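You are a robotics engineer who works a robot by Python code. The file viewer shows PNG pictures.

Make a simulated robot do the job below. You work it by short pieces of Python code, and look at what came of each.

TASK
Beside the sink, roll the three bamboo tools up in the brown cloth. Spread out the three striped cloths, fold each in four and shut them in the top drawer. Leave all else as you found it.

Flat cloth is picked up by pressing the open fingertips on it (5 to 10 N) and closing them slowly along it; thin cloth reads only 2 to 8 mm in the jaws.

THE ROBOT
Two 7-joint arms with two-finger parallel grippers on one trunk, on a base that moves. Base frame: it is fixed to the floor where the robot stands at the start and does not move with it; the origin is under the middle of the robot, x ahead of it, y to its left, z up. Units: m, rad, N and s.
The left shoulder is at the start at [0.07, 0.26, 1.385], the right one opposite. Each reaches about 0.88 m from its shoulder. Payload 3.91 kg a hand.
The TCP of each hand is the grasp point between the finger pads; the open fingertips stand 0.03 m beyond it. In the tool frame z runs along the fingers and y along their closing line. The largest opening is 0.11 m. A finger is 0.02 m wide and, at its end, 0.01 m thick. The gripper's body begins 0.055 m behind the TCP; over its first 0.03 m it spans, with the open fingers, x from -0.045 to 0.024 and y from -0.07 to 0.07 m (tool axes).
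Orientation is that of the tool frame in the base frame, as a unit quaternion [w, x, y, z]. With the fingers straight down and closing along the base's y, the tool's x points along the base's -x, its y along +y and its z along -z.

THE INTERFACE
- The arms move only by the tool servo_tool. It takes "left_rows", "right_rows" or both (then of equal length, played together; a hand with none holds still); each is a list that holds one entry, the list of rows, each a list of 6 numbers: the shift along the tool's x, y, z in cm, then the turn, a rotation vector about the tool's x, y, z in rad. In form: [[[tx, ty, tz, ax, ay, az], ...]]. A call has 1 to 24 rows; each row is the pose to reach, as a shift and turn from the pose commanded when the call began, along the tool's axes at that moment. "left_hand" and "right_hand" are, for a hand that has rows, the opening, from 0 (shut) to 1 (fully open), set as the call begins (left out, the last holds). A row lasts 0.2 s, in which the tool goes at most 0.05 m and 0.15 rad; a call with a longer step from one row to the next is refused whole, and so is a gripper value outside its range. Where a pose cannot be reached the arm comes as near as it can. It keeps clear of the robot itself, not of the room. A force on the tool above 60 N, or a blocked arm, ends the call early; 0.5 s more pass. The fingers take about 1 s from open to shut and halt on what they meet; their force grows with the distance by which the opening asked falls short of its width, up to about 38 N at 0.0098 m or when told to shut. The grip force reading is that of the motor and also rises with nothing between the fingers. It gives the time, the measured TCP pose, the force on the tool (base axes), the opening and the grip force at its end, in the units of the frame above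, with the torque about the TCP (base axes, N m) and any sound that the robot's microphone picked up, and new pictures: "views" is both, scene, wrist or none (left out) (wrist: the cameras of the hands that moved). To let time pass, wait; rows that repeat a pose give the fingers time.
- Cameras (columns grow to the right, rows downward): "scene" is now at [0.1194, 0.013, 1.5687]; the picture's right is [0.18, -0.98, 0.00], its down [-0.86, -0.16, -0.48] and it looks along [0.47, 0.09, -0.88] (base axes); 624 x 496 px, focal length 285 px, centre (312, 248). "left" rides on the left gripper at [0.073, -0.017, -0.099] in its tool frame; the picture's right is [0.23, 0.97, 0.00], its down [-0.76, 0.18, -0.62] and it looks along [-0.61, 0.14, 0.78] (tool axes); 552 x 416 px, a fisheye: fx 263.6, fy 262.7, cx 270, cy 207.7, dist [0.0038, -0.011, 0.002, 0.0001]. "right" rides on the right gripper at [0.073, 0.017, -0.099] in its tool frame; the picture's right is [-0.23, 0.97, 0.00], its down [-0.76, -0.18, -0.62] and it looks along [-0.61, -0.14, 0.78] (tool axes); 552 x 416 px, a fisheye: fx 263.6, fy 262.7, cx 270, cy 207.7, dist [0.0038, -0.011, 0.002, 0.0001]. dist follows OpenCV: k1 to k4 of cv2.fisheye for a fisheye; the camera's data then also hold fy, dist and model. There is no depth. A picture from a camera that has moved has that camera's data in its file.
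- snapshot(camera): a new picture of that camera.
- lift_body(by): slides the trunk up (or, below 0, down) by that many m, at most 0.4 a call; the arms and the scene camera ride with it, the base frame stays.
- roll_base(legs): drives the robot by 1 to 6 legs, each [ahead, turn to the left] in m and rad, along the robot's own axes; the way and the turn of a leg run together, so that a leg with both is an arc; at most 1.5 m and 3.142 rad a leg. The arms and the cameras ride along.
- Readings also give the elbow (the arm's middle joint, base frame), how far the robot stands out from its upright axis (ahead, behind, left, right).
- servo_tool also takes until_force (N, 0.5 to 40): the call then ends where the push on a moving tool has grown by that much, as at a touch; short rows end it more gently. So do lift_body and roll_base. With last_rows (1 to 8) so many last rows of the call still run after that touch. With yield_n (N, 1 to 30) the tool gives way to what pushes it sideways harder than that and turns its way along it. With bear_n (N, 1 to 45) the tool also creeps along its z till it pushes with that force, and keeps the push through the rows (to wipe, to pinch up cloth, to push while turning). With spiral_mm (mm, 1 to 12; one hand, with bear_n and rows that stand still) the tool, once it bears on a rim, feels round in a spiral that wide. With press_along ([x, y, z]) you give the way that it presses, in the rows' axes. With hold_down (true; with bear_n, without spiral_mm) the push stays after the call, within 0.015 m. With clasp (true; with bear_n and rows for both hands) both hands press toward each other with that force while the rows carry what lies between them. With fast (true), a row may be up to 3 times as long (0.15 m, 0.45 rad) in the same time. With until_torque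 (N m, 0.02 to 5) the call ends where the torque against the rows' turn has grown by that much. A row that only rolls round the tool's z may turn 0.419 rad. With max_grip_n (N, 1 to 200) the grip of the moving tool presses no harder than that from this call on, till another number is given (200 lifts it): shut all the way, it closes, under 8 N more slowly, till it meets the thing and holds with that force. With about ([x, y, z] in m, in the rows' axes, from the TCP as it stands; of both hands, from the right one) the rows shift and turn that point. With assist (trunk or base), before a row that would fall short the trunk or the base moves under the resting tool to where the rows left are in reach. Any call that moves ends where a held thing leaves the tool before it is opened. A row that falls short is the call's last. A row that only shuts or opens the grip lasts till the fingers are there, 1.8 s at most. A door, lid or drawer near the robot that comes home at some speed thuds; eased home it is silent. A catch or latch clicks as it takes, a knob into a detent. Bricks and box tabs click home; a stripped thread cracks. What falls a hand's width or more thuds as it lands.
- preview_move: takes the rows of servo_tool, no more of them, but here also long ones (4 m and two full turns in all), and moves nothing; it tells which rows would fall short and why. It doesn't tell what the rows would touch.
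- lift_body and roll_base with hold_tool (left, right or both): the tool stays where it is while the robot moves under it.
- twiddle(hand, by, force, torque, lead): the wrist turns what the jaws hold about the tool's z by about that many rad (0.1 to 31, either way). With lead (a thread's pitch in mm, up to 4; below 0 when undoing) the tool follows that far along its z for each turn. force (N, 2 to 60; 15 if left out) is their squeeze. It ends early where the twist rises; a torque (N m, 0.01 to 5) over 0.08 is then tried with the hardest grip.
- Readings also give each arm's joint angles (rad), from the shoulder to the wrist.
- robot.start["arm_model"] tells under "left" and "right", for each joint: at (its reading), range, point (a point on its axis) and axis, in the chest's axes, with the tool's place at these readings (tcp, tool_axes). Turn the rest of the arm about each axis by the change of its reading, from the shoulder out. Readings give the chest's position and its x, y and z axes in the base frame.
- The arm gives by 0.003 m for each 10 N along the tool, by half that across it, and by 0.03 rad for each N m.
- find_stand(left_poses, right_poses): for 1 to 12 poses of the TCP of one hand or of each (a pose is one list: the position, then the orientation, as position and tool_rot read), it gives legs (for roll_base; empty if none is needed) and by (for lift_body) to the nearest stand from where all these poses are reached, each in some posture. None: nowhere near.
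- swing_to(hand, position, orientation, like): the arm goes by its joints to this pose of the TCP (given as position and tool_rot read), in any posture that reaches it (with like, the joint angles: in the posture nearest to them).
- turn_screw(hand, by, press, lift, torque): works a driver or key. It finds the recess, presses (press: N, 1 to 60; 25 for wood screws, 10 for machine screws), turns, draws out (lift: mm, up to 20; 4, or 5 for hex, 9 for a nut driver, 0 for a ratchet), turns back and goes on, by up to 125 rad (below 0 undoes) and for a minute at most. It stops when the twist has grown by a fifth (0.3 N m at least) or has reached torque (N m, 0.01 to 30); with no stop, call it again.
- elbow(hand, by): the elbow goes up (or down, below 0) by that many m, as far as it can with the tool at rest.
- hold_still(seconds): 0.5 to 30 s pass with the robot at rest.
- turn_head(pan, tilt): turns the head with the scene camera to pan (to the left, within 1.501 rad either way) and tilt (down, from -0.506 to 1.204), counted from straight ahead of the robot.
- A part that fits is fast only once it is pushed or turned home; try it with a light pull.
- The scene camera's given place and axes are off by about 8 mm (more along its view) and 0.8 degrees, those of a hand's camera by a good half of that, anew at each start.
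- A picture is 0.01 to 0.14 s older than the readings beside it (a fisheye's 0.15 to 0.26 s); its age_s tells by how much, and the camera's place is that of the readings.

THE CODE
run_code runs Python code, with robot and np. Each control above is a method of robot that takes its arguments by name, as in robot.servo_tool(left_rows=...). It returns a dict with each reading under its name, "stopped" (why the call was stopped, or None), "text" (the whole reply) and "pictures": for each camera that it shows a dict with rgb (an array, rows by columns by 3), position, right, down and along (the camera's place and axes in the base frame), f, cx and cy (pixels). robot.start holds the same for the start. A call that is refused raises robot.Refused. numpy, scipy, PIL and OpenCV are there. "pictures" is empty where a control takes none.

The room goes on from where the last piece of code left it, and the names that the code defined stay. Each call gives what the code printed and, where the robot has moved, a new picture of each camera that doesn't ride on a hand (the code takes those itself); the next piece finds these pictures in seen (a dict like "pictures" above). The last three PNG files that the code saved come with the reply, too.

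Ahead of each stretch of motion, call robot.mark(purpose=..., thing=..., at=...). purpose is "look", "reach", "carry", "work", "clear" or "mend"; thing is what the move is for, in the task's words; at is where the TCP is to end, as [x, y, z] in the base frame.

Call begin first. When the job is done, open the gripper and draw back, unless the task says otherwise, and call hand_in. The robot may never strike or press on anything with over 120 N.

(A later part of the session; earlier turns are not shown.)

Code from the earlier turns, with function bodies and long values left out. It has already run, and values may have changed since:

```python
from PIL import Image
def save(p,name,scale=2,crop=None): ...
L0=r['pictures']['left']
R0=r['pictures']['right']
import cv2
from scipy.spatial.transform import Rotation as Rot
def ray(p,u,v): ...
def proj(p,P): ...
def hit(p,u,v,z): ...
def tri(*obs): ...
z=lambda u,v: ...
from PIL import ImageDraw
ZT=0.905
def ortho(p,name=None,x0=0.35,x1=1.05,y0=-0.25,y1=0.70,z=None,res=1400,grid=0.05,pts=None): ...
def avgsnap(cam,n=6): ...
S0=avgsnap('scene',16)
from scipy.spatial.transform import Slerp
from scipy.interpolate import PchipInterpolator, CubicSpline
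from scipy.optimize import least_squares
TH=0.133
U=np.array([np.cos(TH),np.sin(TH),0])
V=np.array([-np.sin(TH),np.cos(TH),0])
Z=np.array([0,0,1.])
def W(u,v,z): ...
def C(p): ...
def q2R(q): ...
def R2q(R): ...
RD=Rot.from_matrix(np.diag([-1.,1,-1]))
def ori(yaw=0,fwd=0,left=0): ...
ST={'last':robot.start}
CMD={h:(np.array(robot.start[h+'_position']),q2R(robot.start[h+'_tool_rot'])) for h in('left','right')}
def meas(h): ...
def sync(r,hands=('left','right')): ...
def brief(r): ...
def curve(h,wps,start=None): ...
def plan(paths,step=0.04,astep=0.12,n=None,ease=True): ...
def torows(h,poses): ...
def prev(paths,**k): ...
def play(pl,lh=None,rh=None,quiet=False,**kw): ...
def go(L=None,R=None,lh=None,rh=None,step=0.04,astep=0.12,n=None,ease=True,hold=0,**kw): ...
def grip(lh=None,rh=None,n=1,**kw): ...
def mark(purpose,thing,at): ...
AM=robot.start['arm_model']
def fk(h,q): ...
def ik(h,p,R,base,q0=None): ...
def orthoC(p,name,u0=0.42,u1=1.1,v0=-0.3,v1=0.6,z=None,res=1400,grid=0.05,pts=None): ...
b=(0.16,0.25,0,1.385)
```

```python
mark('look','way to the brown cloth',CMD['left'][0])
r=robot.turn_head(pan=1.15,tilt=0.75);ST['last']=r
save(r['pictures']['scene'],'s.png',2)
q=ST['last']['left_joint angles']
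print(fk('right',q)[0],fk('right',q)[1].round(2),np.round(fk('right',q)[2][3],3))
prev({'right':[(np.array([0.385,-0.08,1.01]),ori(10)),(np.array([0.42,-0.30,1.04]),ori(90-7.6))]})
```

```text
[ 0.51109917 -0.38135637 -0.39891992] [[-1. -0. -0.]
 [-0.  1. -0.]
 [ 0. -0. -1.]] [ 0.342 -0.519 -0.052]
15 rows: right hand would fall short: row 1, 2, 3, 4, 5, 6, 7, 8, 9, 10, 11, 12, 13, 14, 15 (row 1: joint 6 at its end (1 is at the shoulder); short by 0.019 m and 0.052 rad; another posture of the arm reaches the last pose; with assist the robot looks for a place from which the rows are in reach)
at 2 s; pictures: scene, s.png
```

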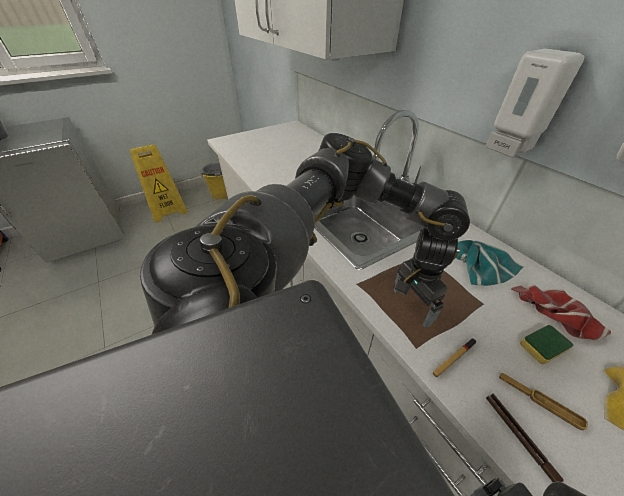

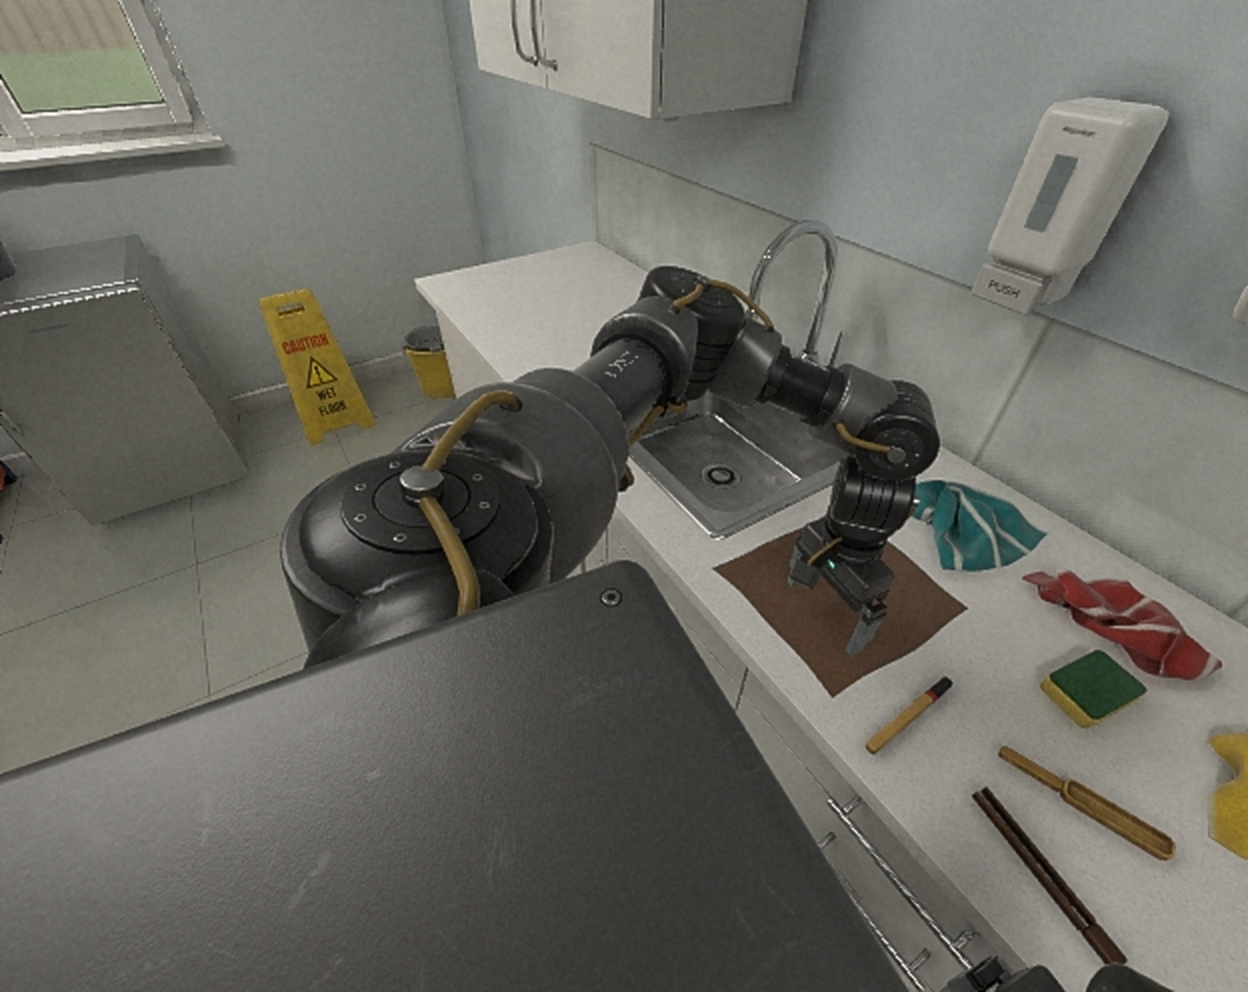

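```python
S1=r['pictures']['scene']
orthoC(S1,'o.png',v0=-0.2,v1=0.6)
b0=(0.0,0.0,-TH,1.385)
tp=np.array([0.40,-0.30,1.04]);tR=ori(90-7.6-10)
qc=np.array(ST['last']['right_joint angles'])
for seed in ([1.26,.5,-1.93,2.1,-1.26,-.49,1.0],[1.0,.8,-1.4,2.0,-1.2,-.6,0.5],[1.3,1.0,-1.6,2.0,-1.2,-.3,0.5]):
    qt,e1,e2=ik('right',tp,tR,b0,seed);print(qt,e1,e2,fk('right',qt)[2][3].round(2))
    for s in np.linspace(0,1,9):
        a,Rm,pts=fk('right',qc+(qt-qc)*s);a=a+[0,0,1.385];print('   ',C(a+Rm[:,2]*.03).round(3),Rm[:,2].round(2))
```

```text
[ 1.51  0.83 -1.82  2.2  -1.35 -0.2   1.52] 0.0 0.0 [ 0.35 -0.52 -0.02]
    [ 0.377 -0.088  0.901] [ 0.  0. -1.]
    [ 0.468 -0.084  0.953] [ 0.4   0.03 -0.92]
    [ 0.52  -0.063  1.007] [ 0.64  0.17 -0.75]
    [ 0.534 -0.041  1.041] [ 0.7   0.34 -0.62]
    [ 0.521 -0.04   1.045] [ 0.63  0.48 -0.61]
    [ 0.494 -0.074  1.027] [ 0.5   0.51 -0.7 ]
    [ 0.459 -0.146  1.004] [ 0.35  0.42 -0.84]
    [ 0.414 -0.243  0.996] [ 0.18  0.23 -0.96]
    [ 0.356 -0.348  1.01 ] [-0.    0.01 -1.  ]
[ 1.42  0.84 -1.68  2.2  -1.45 -0.21  1.52] 0.0 0.0 [ 0.34 -0.52 -0.04]
    [ 0.377 -0.088  0.901] [ 0.  0. -1.]
    [ 0.466 -0.089  0.95 ] [ 0.39  0.02 -0.92]
    [ 0.519 -0.072  1.002] [ 0.63  0.15 -0.76]
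    [ 0.534 -0.053  1.035] [ 0.7   0.32 -0.64]
    [ 0.523 -0.052  1.041] [ 0.64  0.46 -0.62]
    [ 0.495 -0.083  1.026] [ 0.5   0.5  -0.71]
    [ 0.459 -0.151  1.005] [ 0.35  0.41 -0.84]
    [ 0.414 -0.245  0.996] [ 0.18  0.23 -0.96]
    [ 0.356 -0.349  1.01 ] [-0.  0. -1.]
[ 1.42  0.84 -1.68  2.2  -1.45 -0.21  1.52] 0.0 0.0 [ 0.34 -0.52 -0.04]
    [ 0.377 -0.088  0.901] [ 0.  0. -1.]
    [ 0.466 -0.089  0.95 ] [ 0.39  0.02 -0.92]
    [ 0.519 -0.072  1.002] [ 0.63  0.15 -0.76]
    [ 0.534 -0.053  1.035] [ 0.7   0.32 -0.64]
    [ 0.523 -0.052  1.041] [ 0.64  0.46 -0.62]
    [ 0.495 -0.083  1.026] [ 0.5   0.5  -0.71]
    [ 0.459 -0.151  1.005] [ 0.35  0.41 -0.84]
    [ 0.414 -0.245  0.996] [ 0.18  0.23 -0.96]
    [ 0.356 -0.349  1.01 ] [-0.  0. -1.]
at 2 s; pictures: o.png
```

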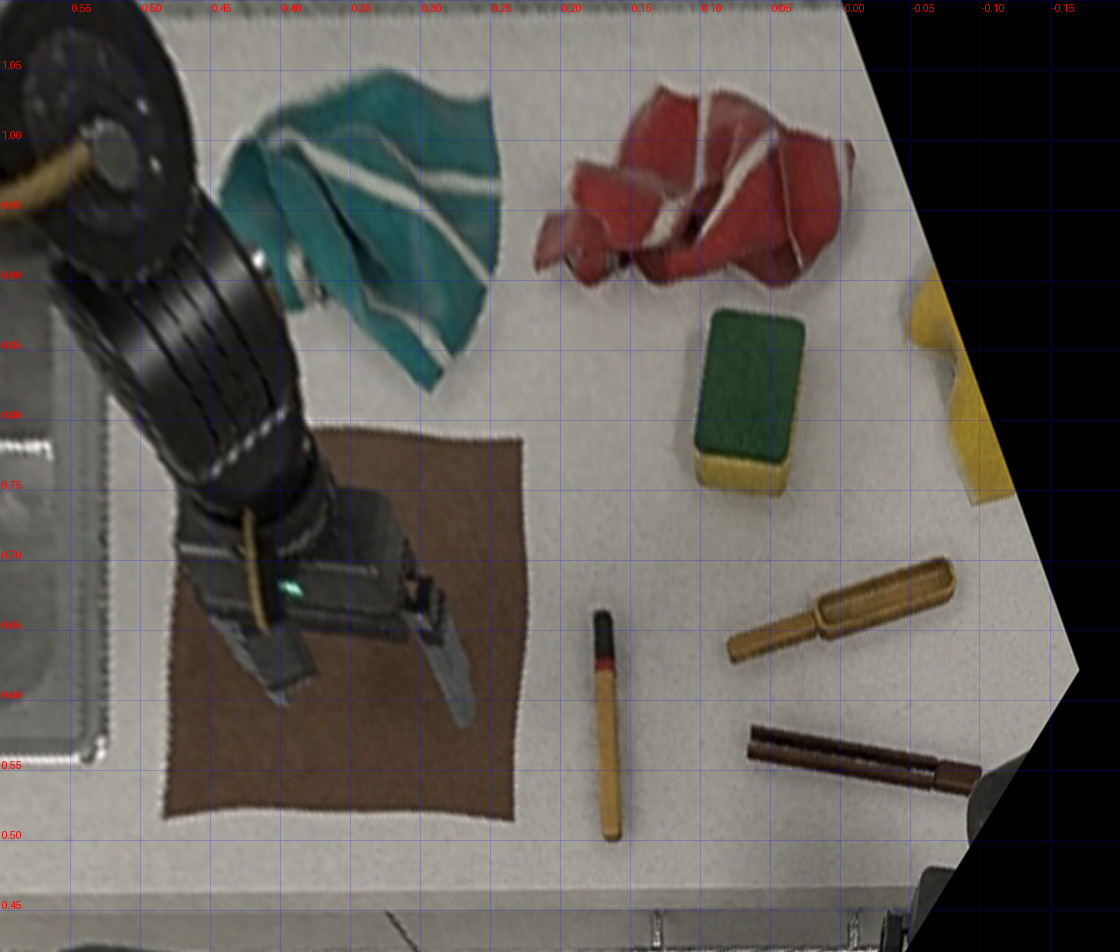

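```python
mark('reach','bamboo tongs',tp)
r=robot.swing_to(hand='right',position=tp.tolist(),orientation=R2q(tR),like=[1.51,0.83,-1.82,2.2,-1.35,-0.2,1.52]);sync(r);brief(r)
print(r['right_elbow'],r['stands out'])
```

```text
t=5.0 stop=None
  l uvz=[0.5581 0.31   0.9865] F=[ 0.2 -0.1  0.1] w=0.1098 g=0.0 q=[ 1.42  0.83 -1.78  1.59 -1.25 -0.11  2.32]
  r uvz=[ 0.3574 -0.3505  1.0402] F=[0.1 0.2 0. ] w=0.1098 g=0.1 q=[ 1.61  0.82 -1.95  2.21 -1.27 -0.18  1.53]
[0.35, -0.516, 1.38] [0.58, 0.28, 0.6, 0.59]
at 5 s; pictures: scene
```

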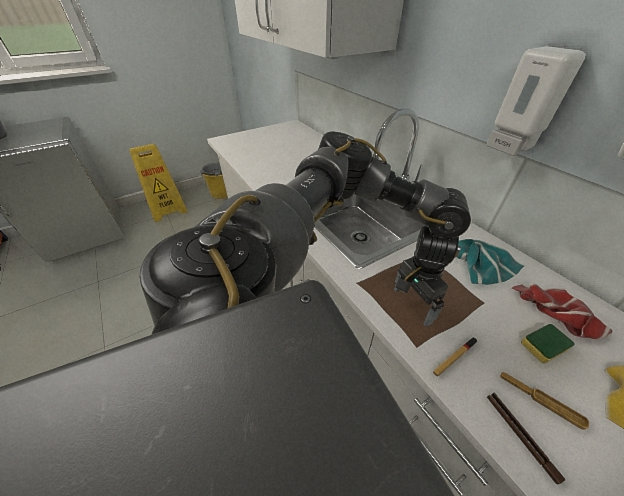

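```python
mark('look','brown cloth and bamboo tools',CMD['right'][0])
r=robot.turn_head(pan=0.0,tilt=1.1);ST['last']=r
S2=avgsnap('scene',8);save(S2,'s.png',2)
R1=avgsnap('right',3);save(R1,'r.png',2)
print(S2['position'])
```

```text
[1.1830e-01 1.0000e-04 1.5617e+00]
at 7 s; pictures: scene, s.png, r.png
```

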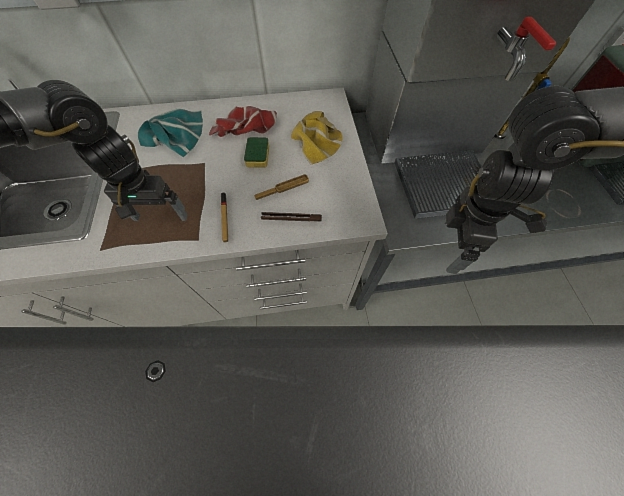

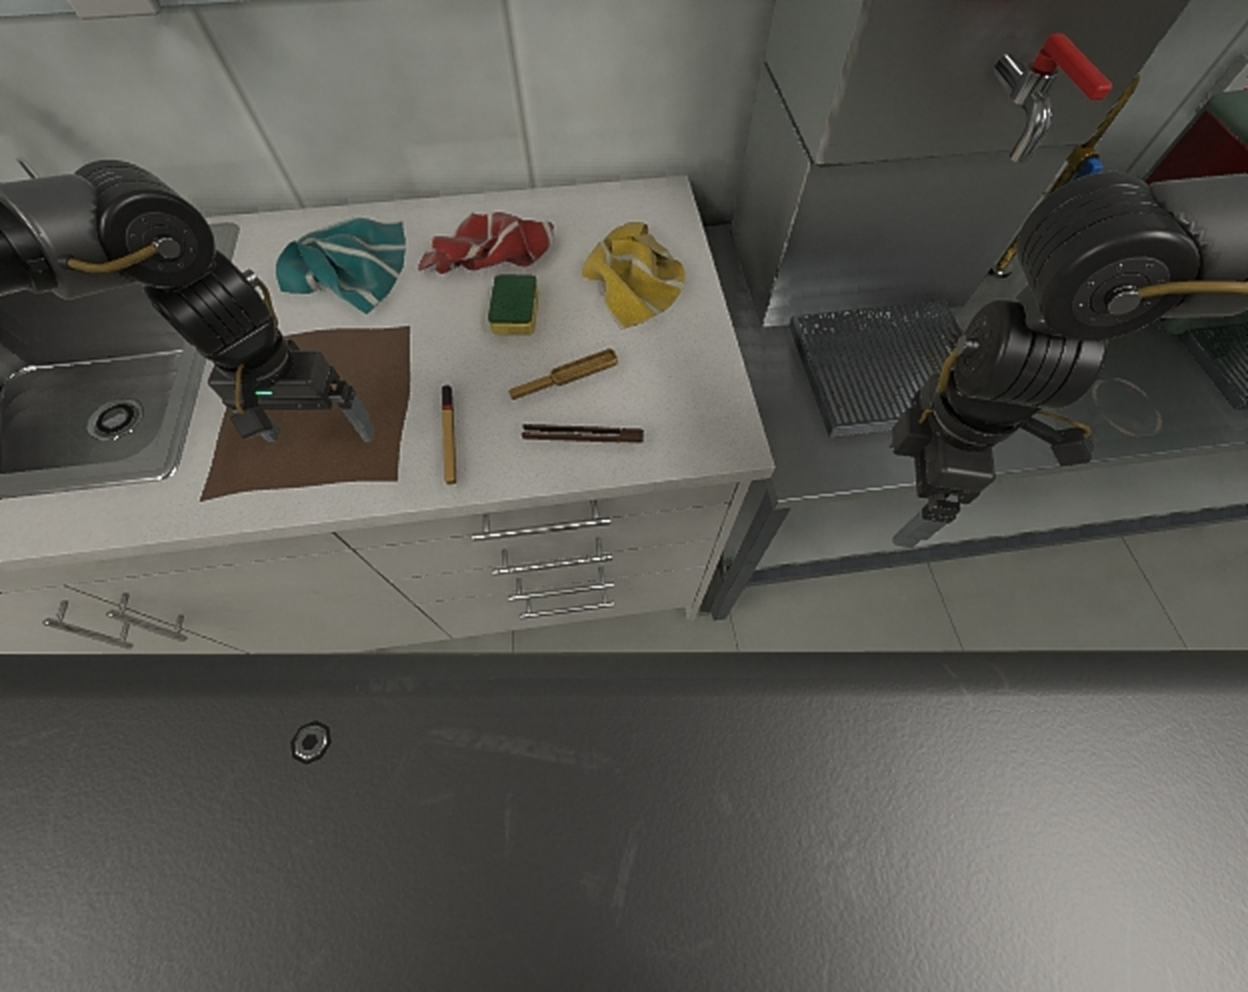

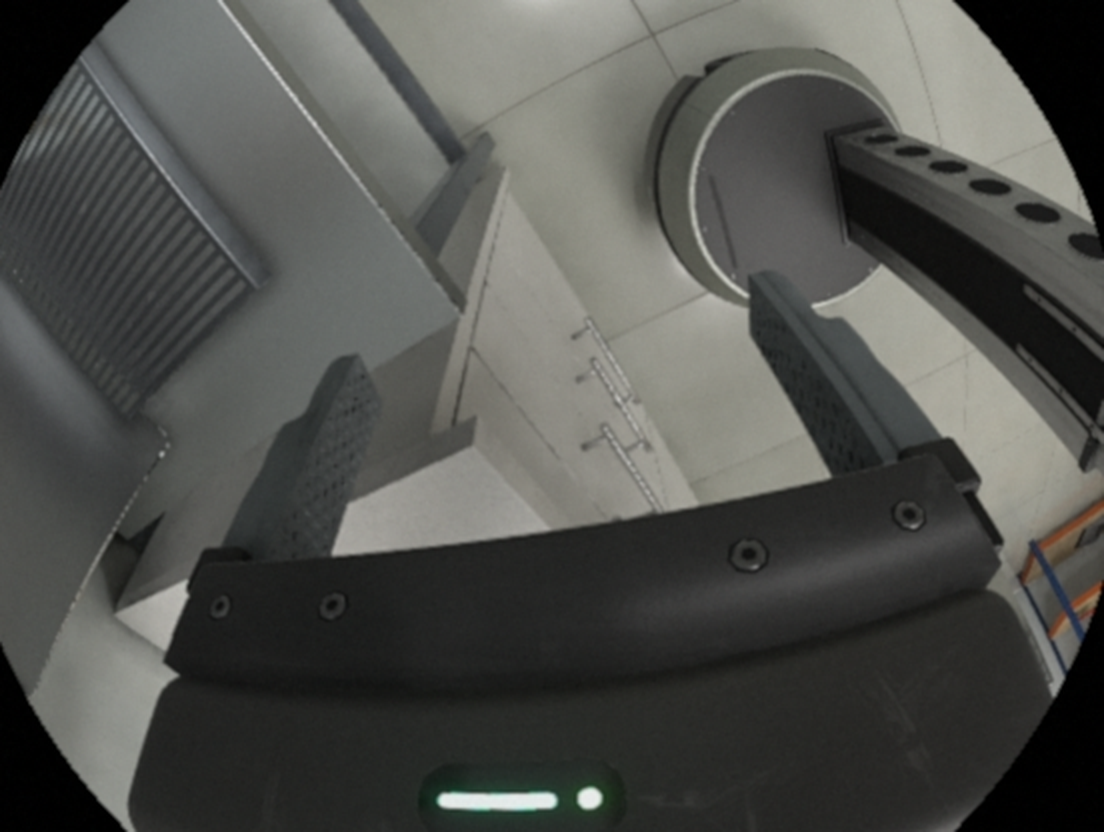

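```python
print(tri((S2,417,217),(R1,130,142)),tri((S2,389,251),(R1,231,155)),tri((S2,386,234),(R1,237,209)),tri((S2,382,162),(R1,60,305)))
for zt in (0.80,0.85):
    c=hit(S2,382,162,zt);print('corner',C(c))
    o,d=ray(S2,502,31);p=o+d*((c-o)@U)/(d@U);print('root',C(p),p.round(3))
    for px in [(521,36),(527,22),(551,46),(508,78)]:
        o,d=ray(S2,*px);q=o+d*((p-o)@V)/(d@V);print('  ',px,C(q),np.hypot(q[0],q[1]).round(3))
for px in [(420,118),(414,66)]: print(hit(R1,*px,0.28))
```

```text
(array([ 0.606 , -0.3252,  0.8189]), [0.0002, 0.0002]) (array([ 0.4942, -0.2308,  0.7972]), [0.0044, 0.0044]) (array([ 0.4934, -0.1997,  0.892 ]), [0.0087, 0.0087]) (array([ 0.7036, -0.2174,  0.9964]), [0.0397, 0.0397])
corner [ 0.8106 -0.3585  0.8   ]
root [ 0.8106 -0.5581  1.198 ] [ 0.877 -0.446  1.198]
   (521, 36) [ 0.7448 -0.5581  1.2197] 0.931
   (527, 22) [ 0.7507 -0.5581  1.2433] 0.935
   (551, 46) [ 0.6552 -0.5581  1.246 ] 0.861
   (508, 78) [ 0.7101 -0.5581  1.1485] 0.903
corner [ 0.7651 -0.336   0.85  ]
root [ 0.7651 -0.5225  1.2219] [ 0.828 -0.416  1.222]
   (521, 36) [ 0.7036 -0.5225  1.2422] 0.876
   (527, 22) [ 0.7091 -0.5225  1.2642] 0.881
   (551, 46) [ 0.6199 -0.5225  1.2667] 0.811
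   (508, 78) [ 0.6712 -0.5225  1.1757] 0.851
[-0.0435085   0.08503867  0.28      ]
[-0.05632364 -0.11700517  0.28      ]
at 7 s; pictures: none, as the robot has not moved
```

```python
mark('reach','bamboo tongs',W(0.56,-0.05,1.04))
r=robot.roll_base(legs=[[0,1.14],[0.296,0],[0,-1.007]]);sync(r);brief(r)
print(r['robot x, y, heading'],r['chest position'])
S3=avgsnap('scene',8);orthoC(S3,'o.png')
R1=avgsnap('right',4);save(R1,'r.png',2)
orthoC(R1,'or.png',u0=0.42,u1=0.8,v0=-0.25,v1=0.3,res=2000,z=0.91)
```

```text
t=14.4 stop=None
  l uvz=[0.6537 0.6465 0.9861] F=[-0.  -0.3  0.3] w=0.1098 g=0.0 q=[ 1.41  0.83 -1.78  1.59 -1.25 -0.11  2.32]
  r uvz=[ 0.5575 -0.0372  1.04  ] F=[-0.  -0.1  0.1] w=0.1098 g=0.0 q=[ 1.61  0.82 -1.95  2.21 -1.27 -0.18  1.53]
[0.117, 0.2687, 0.152] [0.1158, 0.2718, 1.3803]
at 14 s; pictures: scene, o.png, r.png, or.png
```

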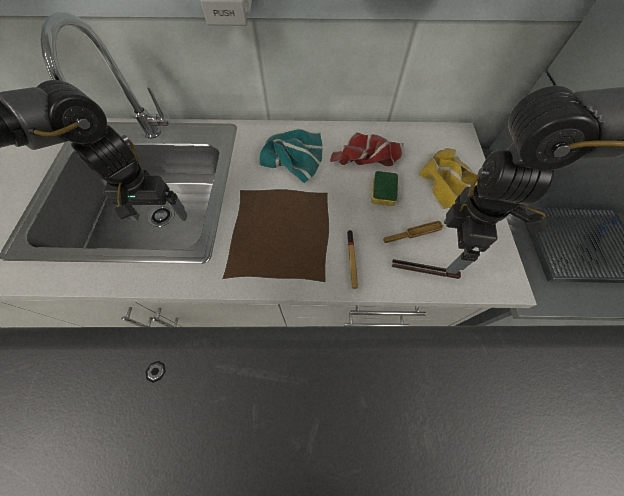

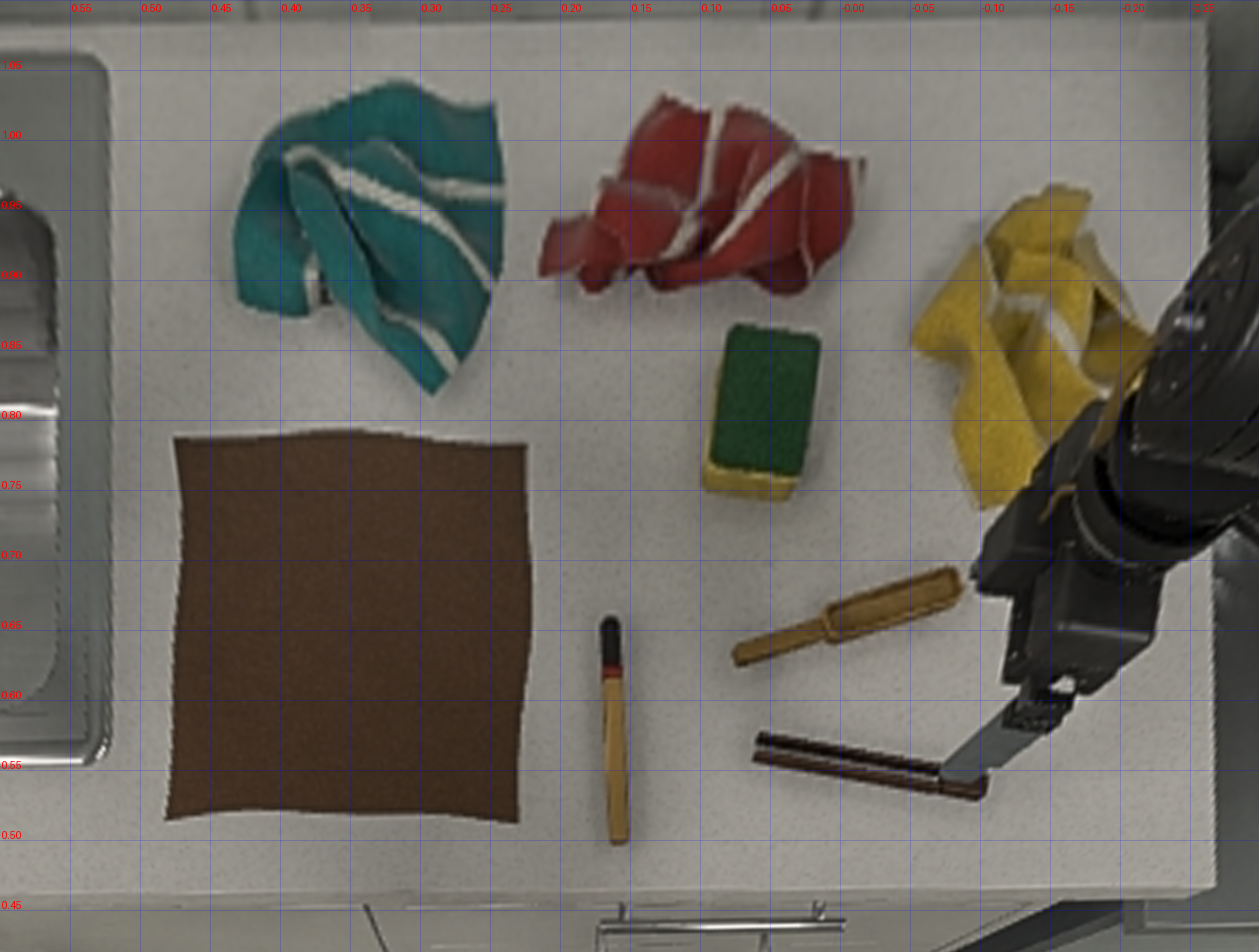

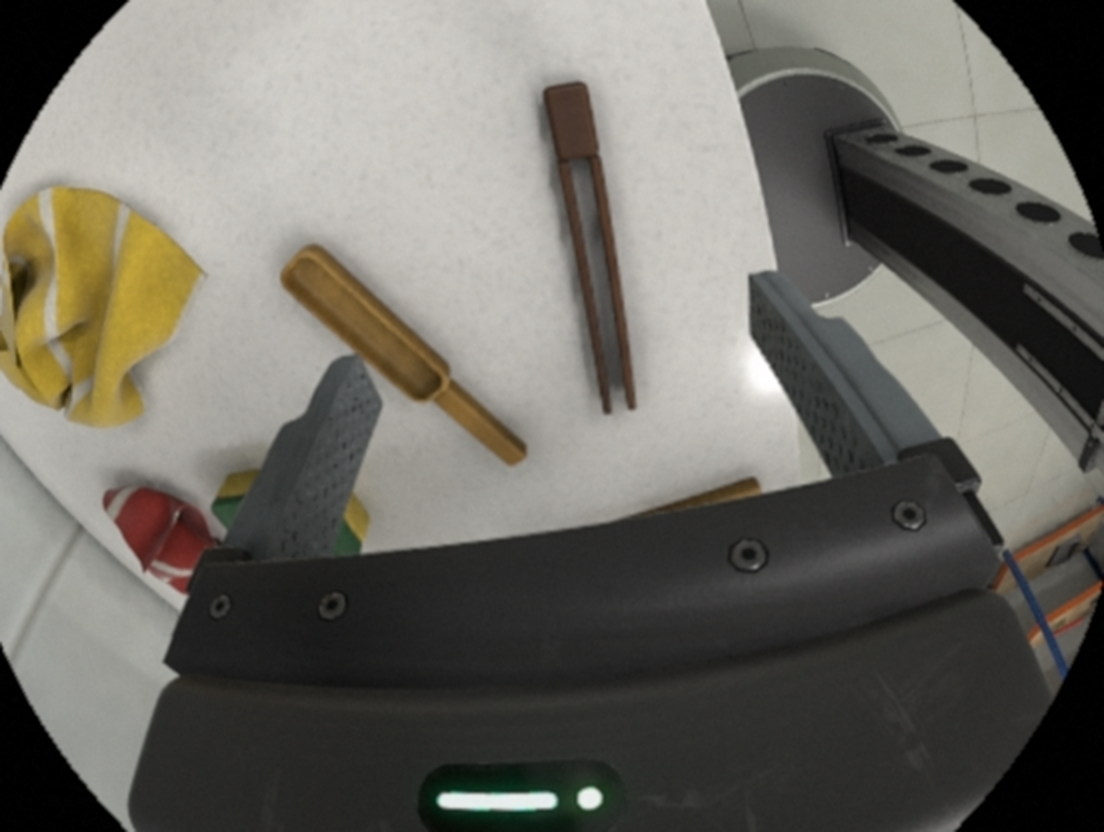

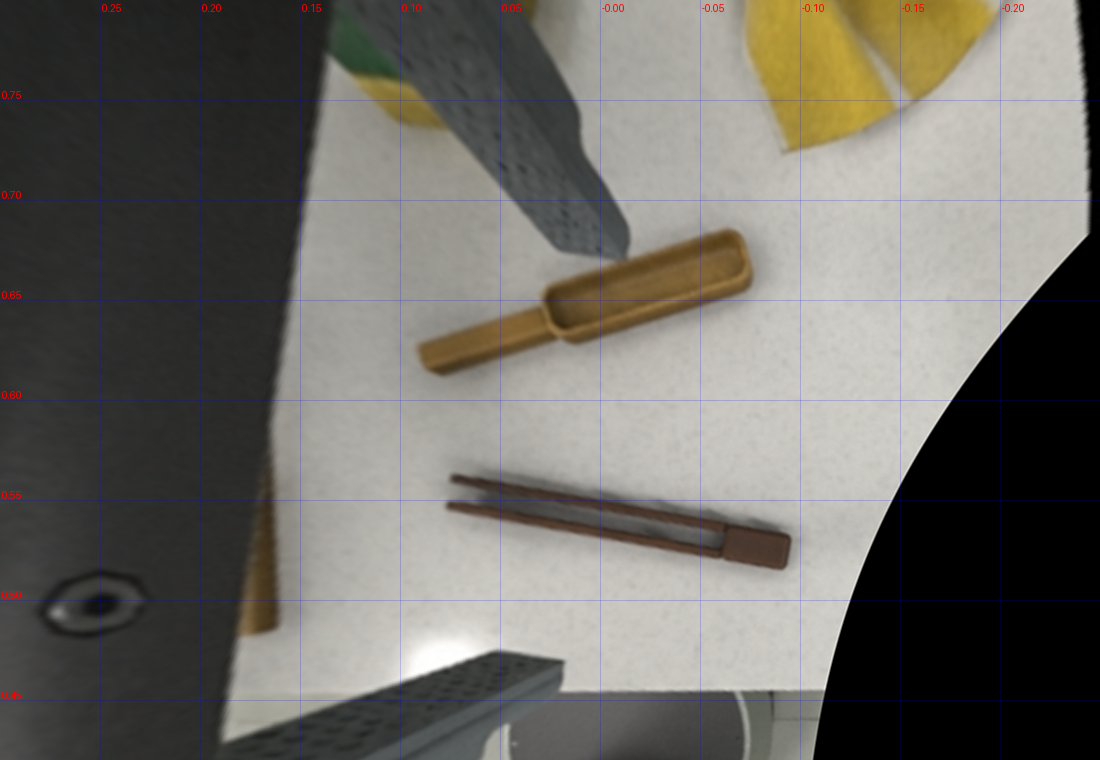

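```python
def overlay(p,pts,name,scale=3,crop=None,col=(255,0,0)):
    im=Image.fromarray(p['rgb']); x0,y0=(crop[:2] if crop else (0,0))
    if crop: im=im.crop(crop)
    im=im.resize((im.width*scale,im.height*scale),Image.BICUBIC); d=ImageDraw.Draw(im)
    for P in pts:
        a,b=(proj(p,P)+(0.5 if p.get('model') else 0)-[x0,y0])*scale; d.ellipse([a-3,b-3,a+3,b+3],outline=col)
    im.save(name)
def tips(h,w=None):
    p,R=meas(h);w=ST['last'][h+'_grip_width'] if w is None else w
    return [p+R.apply([x,s*w/2,zz]) for s in(1,-1) for x in(.01,-.01) for zz in (0.03,)]
L1=avgsnap('left',4)
overlay(R1,tips('right'),'a.png',5,(140,110,430,240))
overlay(L1,tips('left'),'b.png',5,(120,110,410,240))
overlay(S3,tips('left')+tips('right'),'c.png',4,(100,170,500,290))
```

```text
at 14 s; pictures: a.png, b.png, c.png
```

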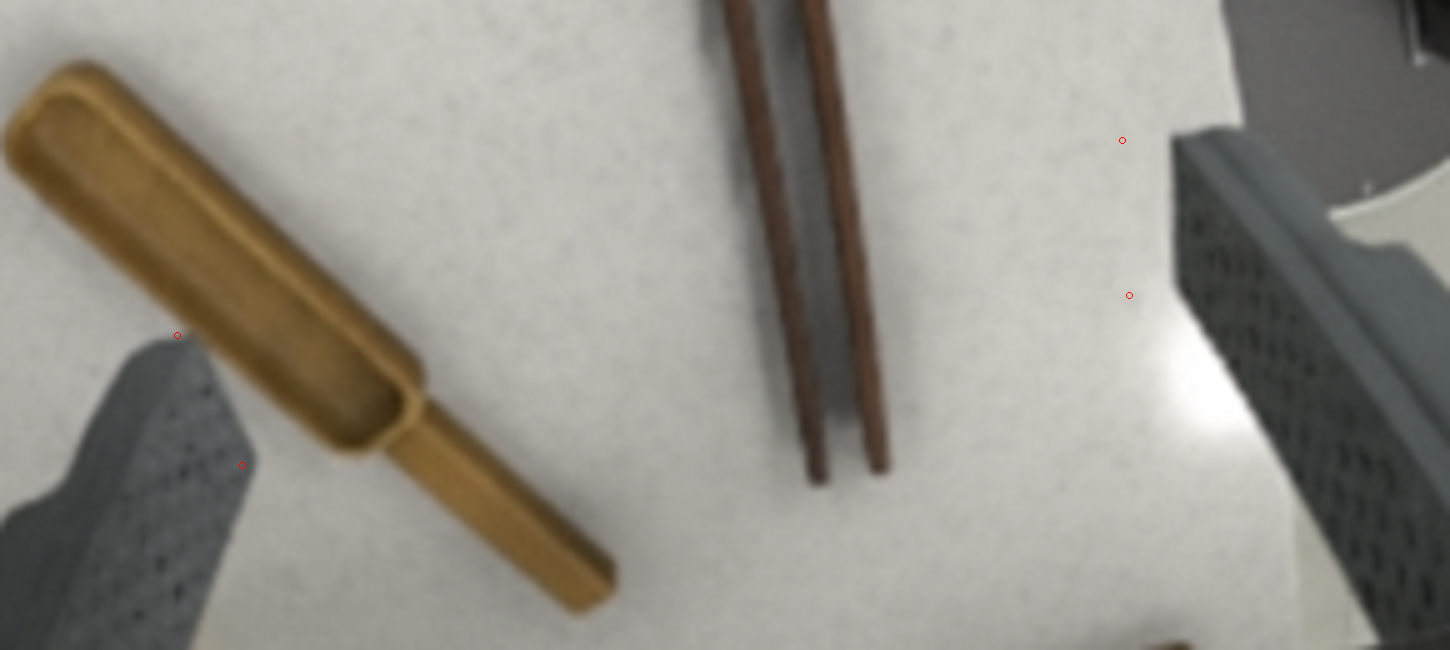

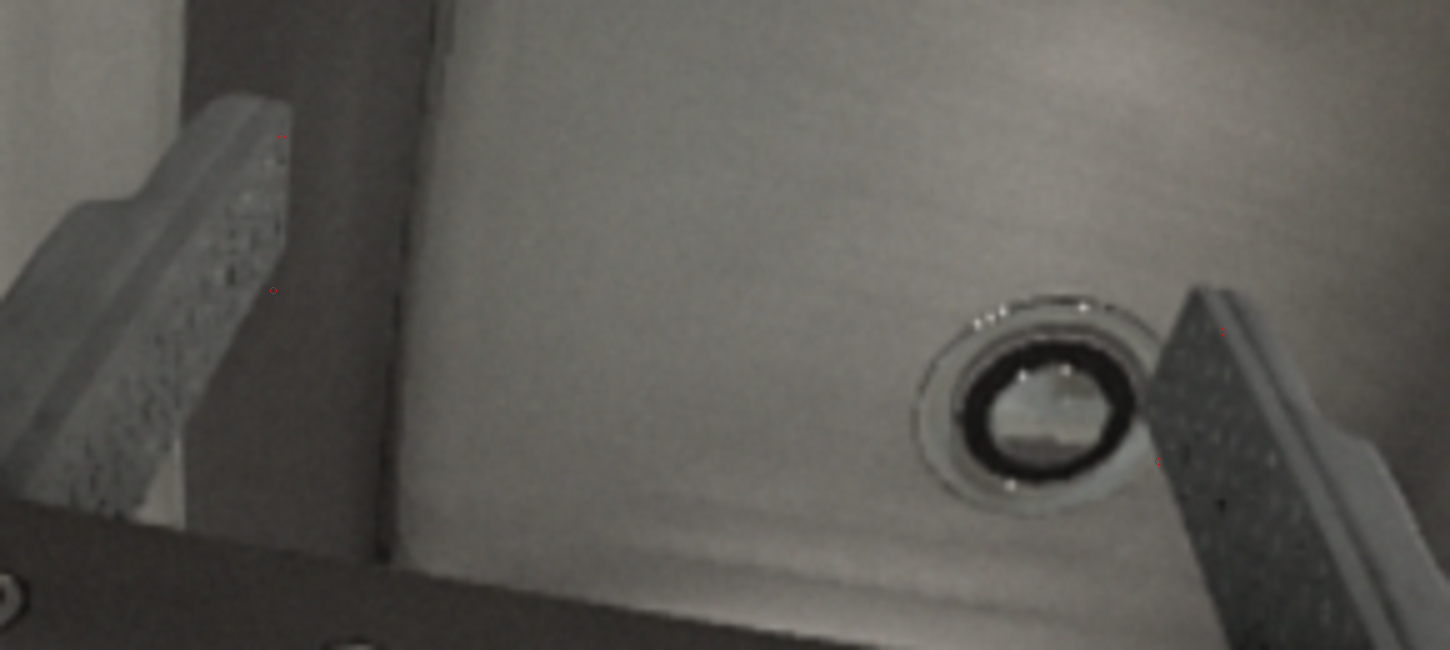

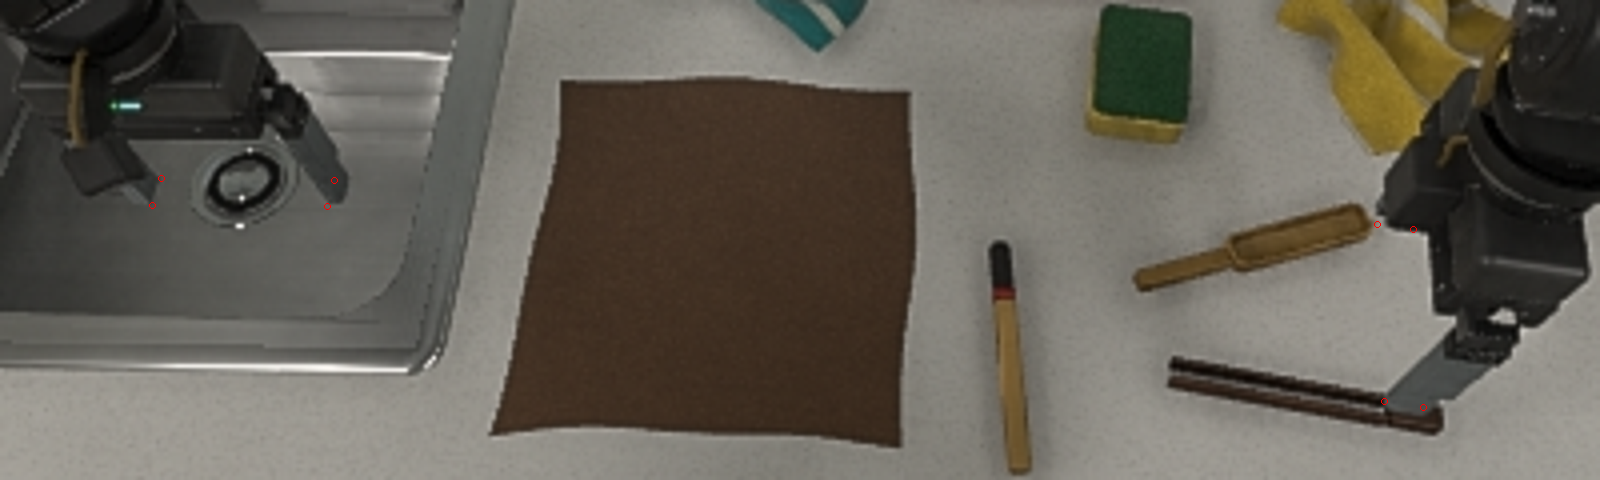

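```python
CAL={'scene':np.zeros(6),'left':np.zeros(6),'right':np.zeros(6)}
def fix(p,cam,c=None):
    c=CAL[cam] if c is None else c
    raw=p.get('raw',p); M=np.stack([raw['right'],raw['down'],raw['along']],1).astype(float)
    u_,_,vt=np.linalg.svd(M);M=u_@vt
    M2=M@Rot.from_rotvec(c[3:]).as_matrix()
    q=dict(p);q['raw']={k:raw[k] for k in('position','right','down','along')};q['position']=np.array(raw['position'])+M@c[:3];q['right'],q['down'],q['along']=M2.T
    return q
tr=tips('right');tl=tips('left')
KN=[('right',R1,tr[0],(140+1172/5,110+135/5),.7),('right',R1,tr[1],(140+1176/5,110+287/5),.7),('right',R1,tr[2],(140+196/5,110+335/5),.7),('right',R1,tr[3],(140+256/5,110+463/5),.7),
('left',L1,tl[0],(120+1198/5,110+287/5),.7),('left',L1,tl[1],(120+1141/5,110+405/5),.7),('left',L1,tl[2],(120+291/5,110+103/5),.7),('left',L1,tl[3],(120+286/5,110+247/5),.7)]
# (height over the counter or None, observations)
PT=[(0.002,[('scene',S0,232.75,235.75),('left',L0,161,62.5),('scene',S2,198.5,239.5),('scene',S3,325.25,281.5),('scene',S1,417.5,347)]),
(0.002,[('scene',S0,142.5,231.25),('left',L0,469.5,112),('scene',S2,100.5,250),('scene',S3,222.25,279),('scene',S1,357,283.5)]),
(0.002,[('scene',S0,249.75,163.25),('scene',S2,205,163),('scene',S3,327.5,193.25),('scene',S1,483.5,304)]),
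(0.002,[('right',R1,102.5,137),('scene',S0,351.5,178),('scene',S2,312.5,164),('scene',S3,443,208.25)]),
(0.006,[('right',R1,303.6,206.4),('scene',S3,392.7,260.7),('scene',S0,120+705/4,80+558/4)]),
(0.006,[('right',R1,315.8,204.2),('scene',S3,392.2,265.2),('scene',S0,120+698/4,80+572/4)]),
(None,[('scene',S0,120+568/4,80+754/4),('right',R0,501,132),('scene',S2,236,269),('scene',S3,349.5,312)]),
(None,[('scene',S0,120+597/4,80+827/4),('right',R0,440,95),('scene',S2,246,286)]),
(None,[('scene',S0,120+833/4,80+838/4),('right',R0,322,124),('scene',S2,306,279.5)]),
(None,[('scene',S0,120+820/4,80+930/4),('right',R0,303,87),('scene',S2,307,302)]),
(None,[('scene',S3,100+241/4,170+183/4),('left',L1,120+1050/5,110+410/5),('scene',S2,57.5,209.5),('scene',S0,111.5,187.5)]),
]
ZPR=[0.905,0.02]
def bundle():
    global ZT
    X0=[tri(*[(p,a,b) for c,p,a,b in o])[0] for h,o in PT]
    def f(x):
        cal={'scene':x[:6],'left':x[6:12],'right':x[12:18]};zt=x[18];X=x[19:].reshape(-1,3);e=[]
        e+=list(x[:3]/.006)+list(x[3:6]/.010)
        for k in(6,12): e+=list(x[k:k+3]/.0035)+list(x[k+3:k+6]/.006)
        e.append((zt-ZPR[0])/ZPR[1])
        for c,p,P,uv,s in KN: e+=list((proj(fix(p,c,cal[c]),P)-uv)/s)
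        for (h,o),P in zip(PT,X):
            if h is not None: e.append((P[2]-zt-h)/.001)
            for c,p,a,b in o: e+=list((proj(fix(p,c,cal[c]),P)-(a,b))/(.6 if c=='scene' else 1.2))
        return np.array(e)
    s=least_squares(f,np.r_[np.zeros(18),0.905,np.ravel(X0)],loss='soft_l1')
    x=s.x;CAL.update(scene=x[:6],left=x[6:12],right=x[12:18]);ZT=x[18]
    print('zt',x[18],'rms',np.sqrt(np.mean(s.fun**2)),'max',np.abs(s.fun).max());print({k:v.round(4) for k,v in CAL.items()})
    for P in x[19:].reshape(-1,3): print(C(P))
bundle()
def cam(c,n=4): return fix(avgsnap(c,n),c)
orthoC(fix(R1,'right'),'or.png',u0=0.45,u1=0.8,v0=-0.2,v1=0.25,res=2000,z=ZT+.008)
orthoC(fix(S3,'scene'),'o.png',u0=0.45,u1=0.85,v0=-0.2,v1=0.55,res=2000,z=ZT+.006)
```

```text
zt 0.9090319493654213 rms 0.6371242216064338 max 2.016998843476472
{'scene': array([-0.0024,  0.0046,  0.0007,  0.0022,  0.0001,  0.0033]), 'left': array([-0.0001,  0.0049, -0.0057, -0.0071,  0.0032,  0.0066]), 'right': array([-0.0036,  0.0003,  0.0049,  0.0053, -0.0034, -0.0015])}
[0.5073 0.2319 0.9114]
[0.5101 0.4795 0.9108]
[0.7732 0.2256 0.911 ]
[ 0.7263 -0.093   0.9108]
[0.5643 0.0649 0.9151]
[0.5517 0.0678 0.9151]
[0.4621 0.1631 0.8023]
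[0.4624 0.1627 0.655 ]
[ 0.4703 -0.0395  0.6285]
[ 0.4693 -0.0386  0.3539]
[0.8012 0.7913 0.7374]
at 14 s; pictures: or.png, o.png
```

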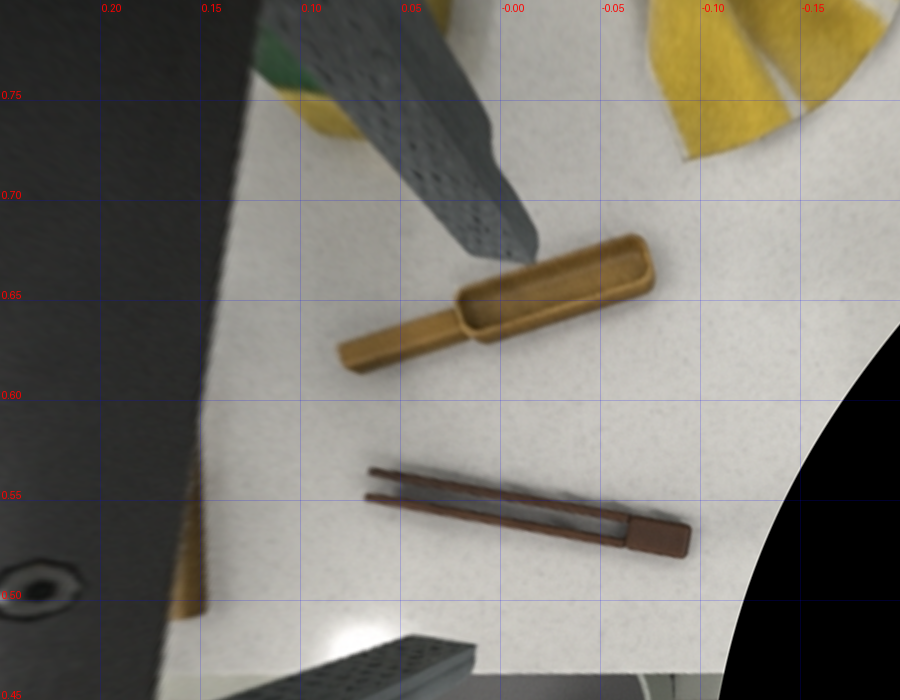

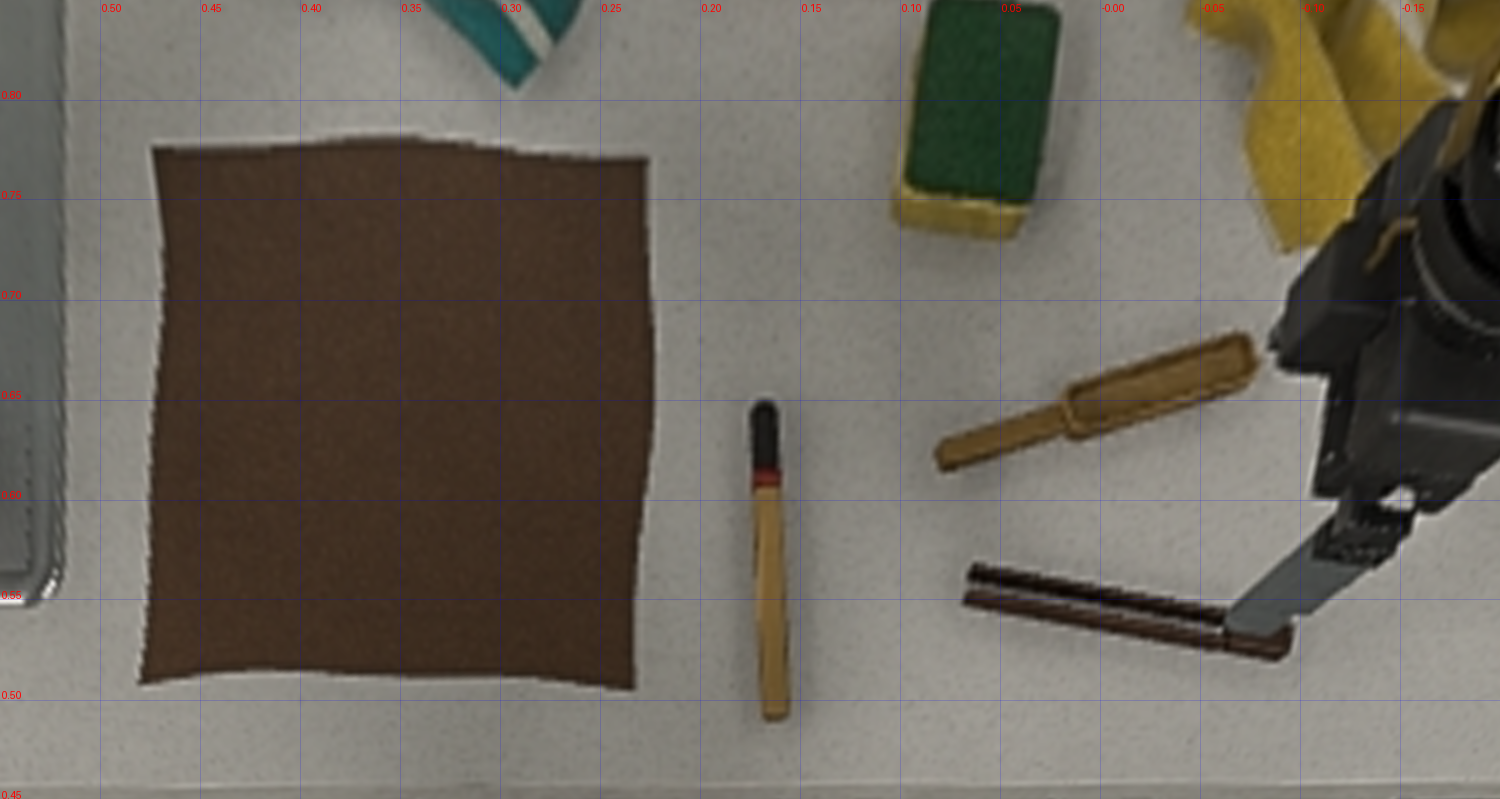

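```python
BASE=(0.152,0.251,0.019,1.38)
g=W(0.542,-0.025,ZT+0.03)
mark('reach','bamboo tongs',g)
r=go(R=[(g+Z*0.012,ori(80))],rh=0.04)
Rv=cam('right');save(Rv,'r.png',2)
overlay(Rv,tips('right'),'a.png',3,(140,60,430,300))
orthoC(Rv,'or.png',u0=0.45,u1=0.7,v0=-0.15,v1=0.15,res=3000,z=ZT+.009,grid=.02,pts=[C(p) for p in tips('right')])
```

```text
t=15.7 stop=None
  l uvz=[0.6534 0.6464 0.9864] F=[-0.2 -0.3  0.1] w=0.1098 g=0.0 q=[ 1.41  0.83 -1.78  1.59 -1.25 -0.11  2.32]
  r uvz=[ 0.5423 -0.0251  0.9502] F=[0.2 0.1 0.2] w=0.0403 g=0.1 q=[ 1.38  0.76 -1.98  2.08 -1.15 -0.38  1.46]
  right joints allow a turn about the tool's z of: [1.571, -4.538]
at 16 s; pictures: scene, r.png, a.png, or.png
```

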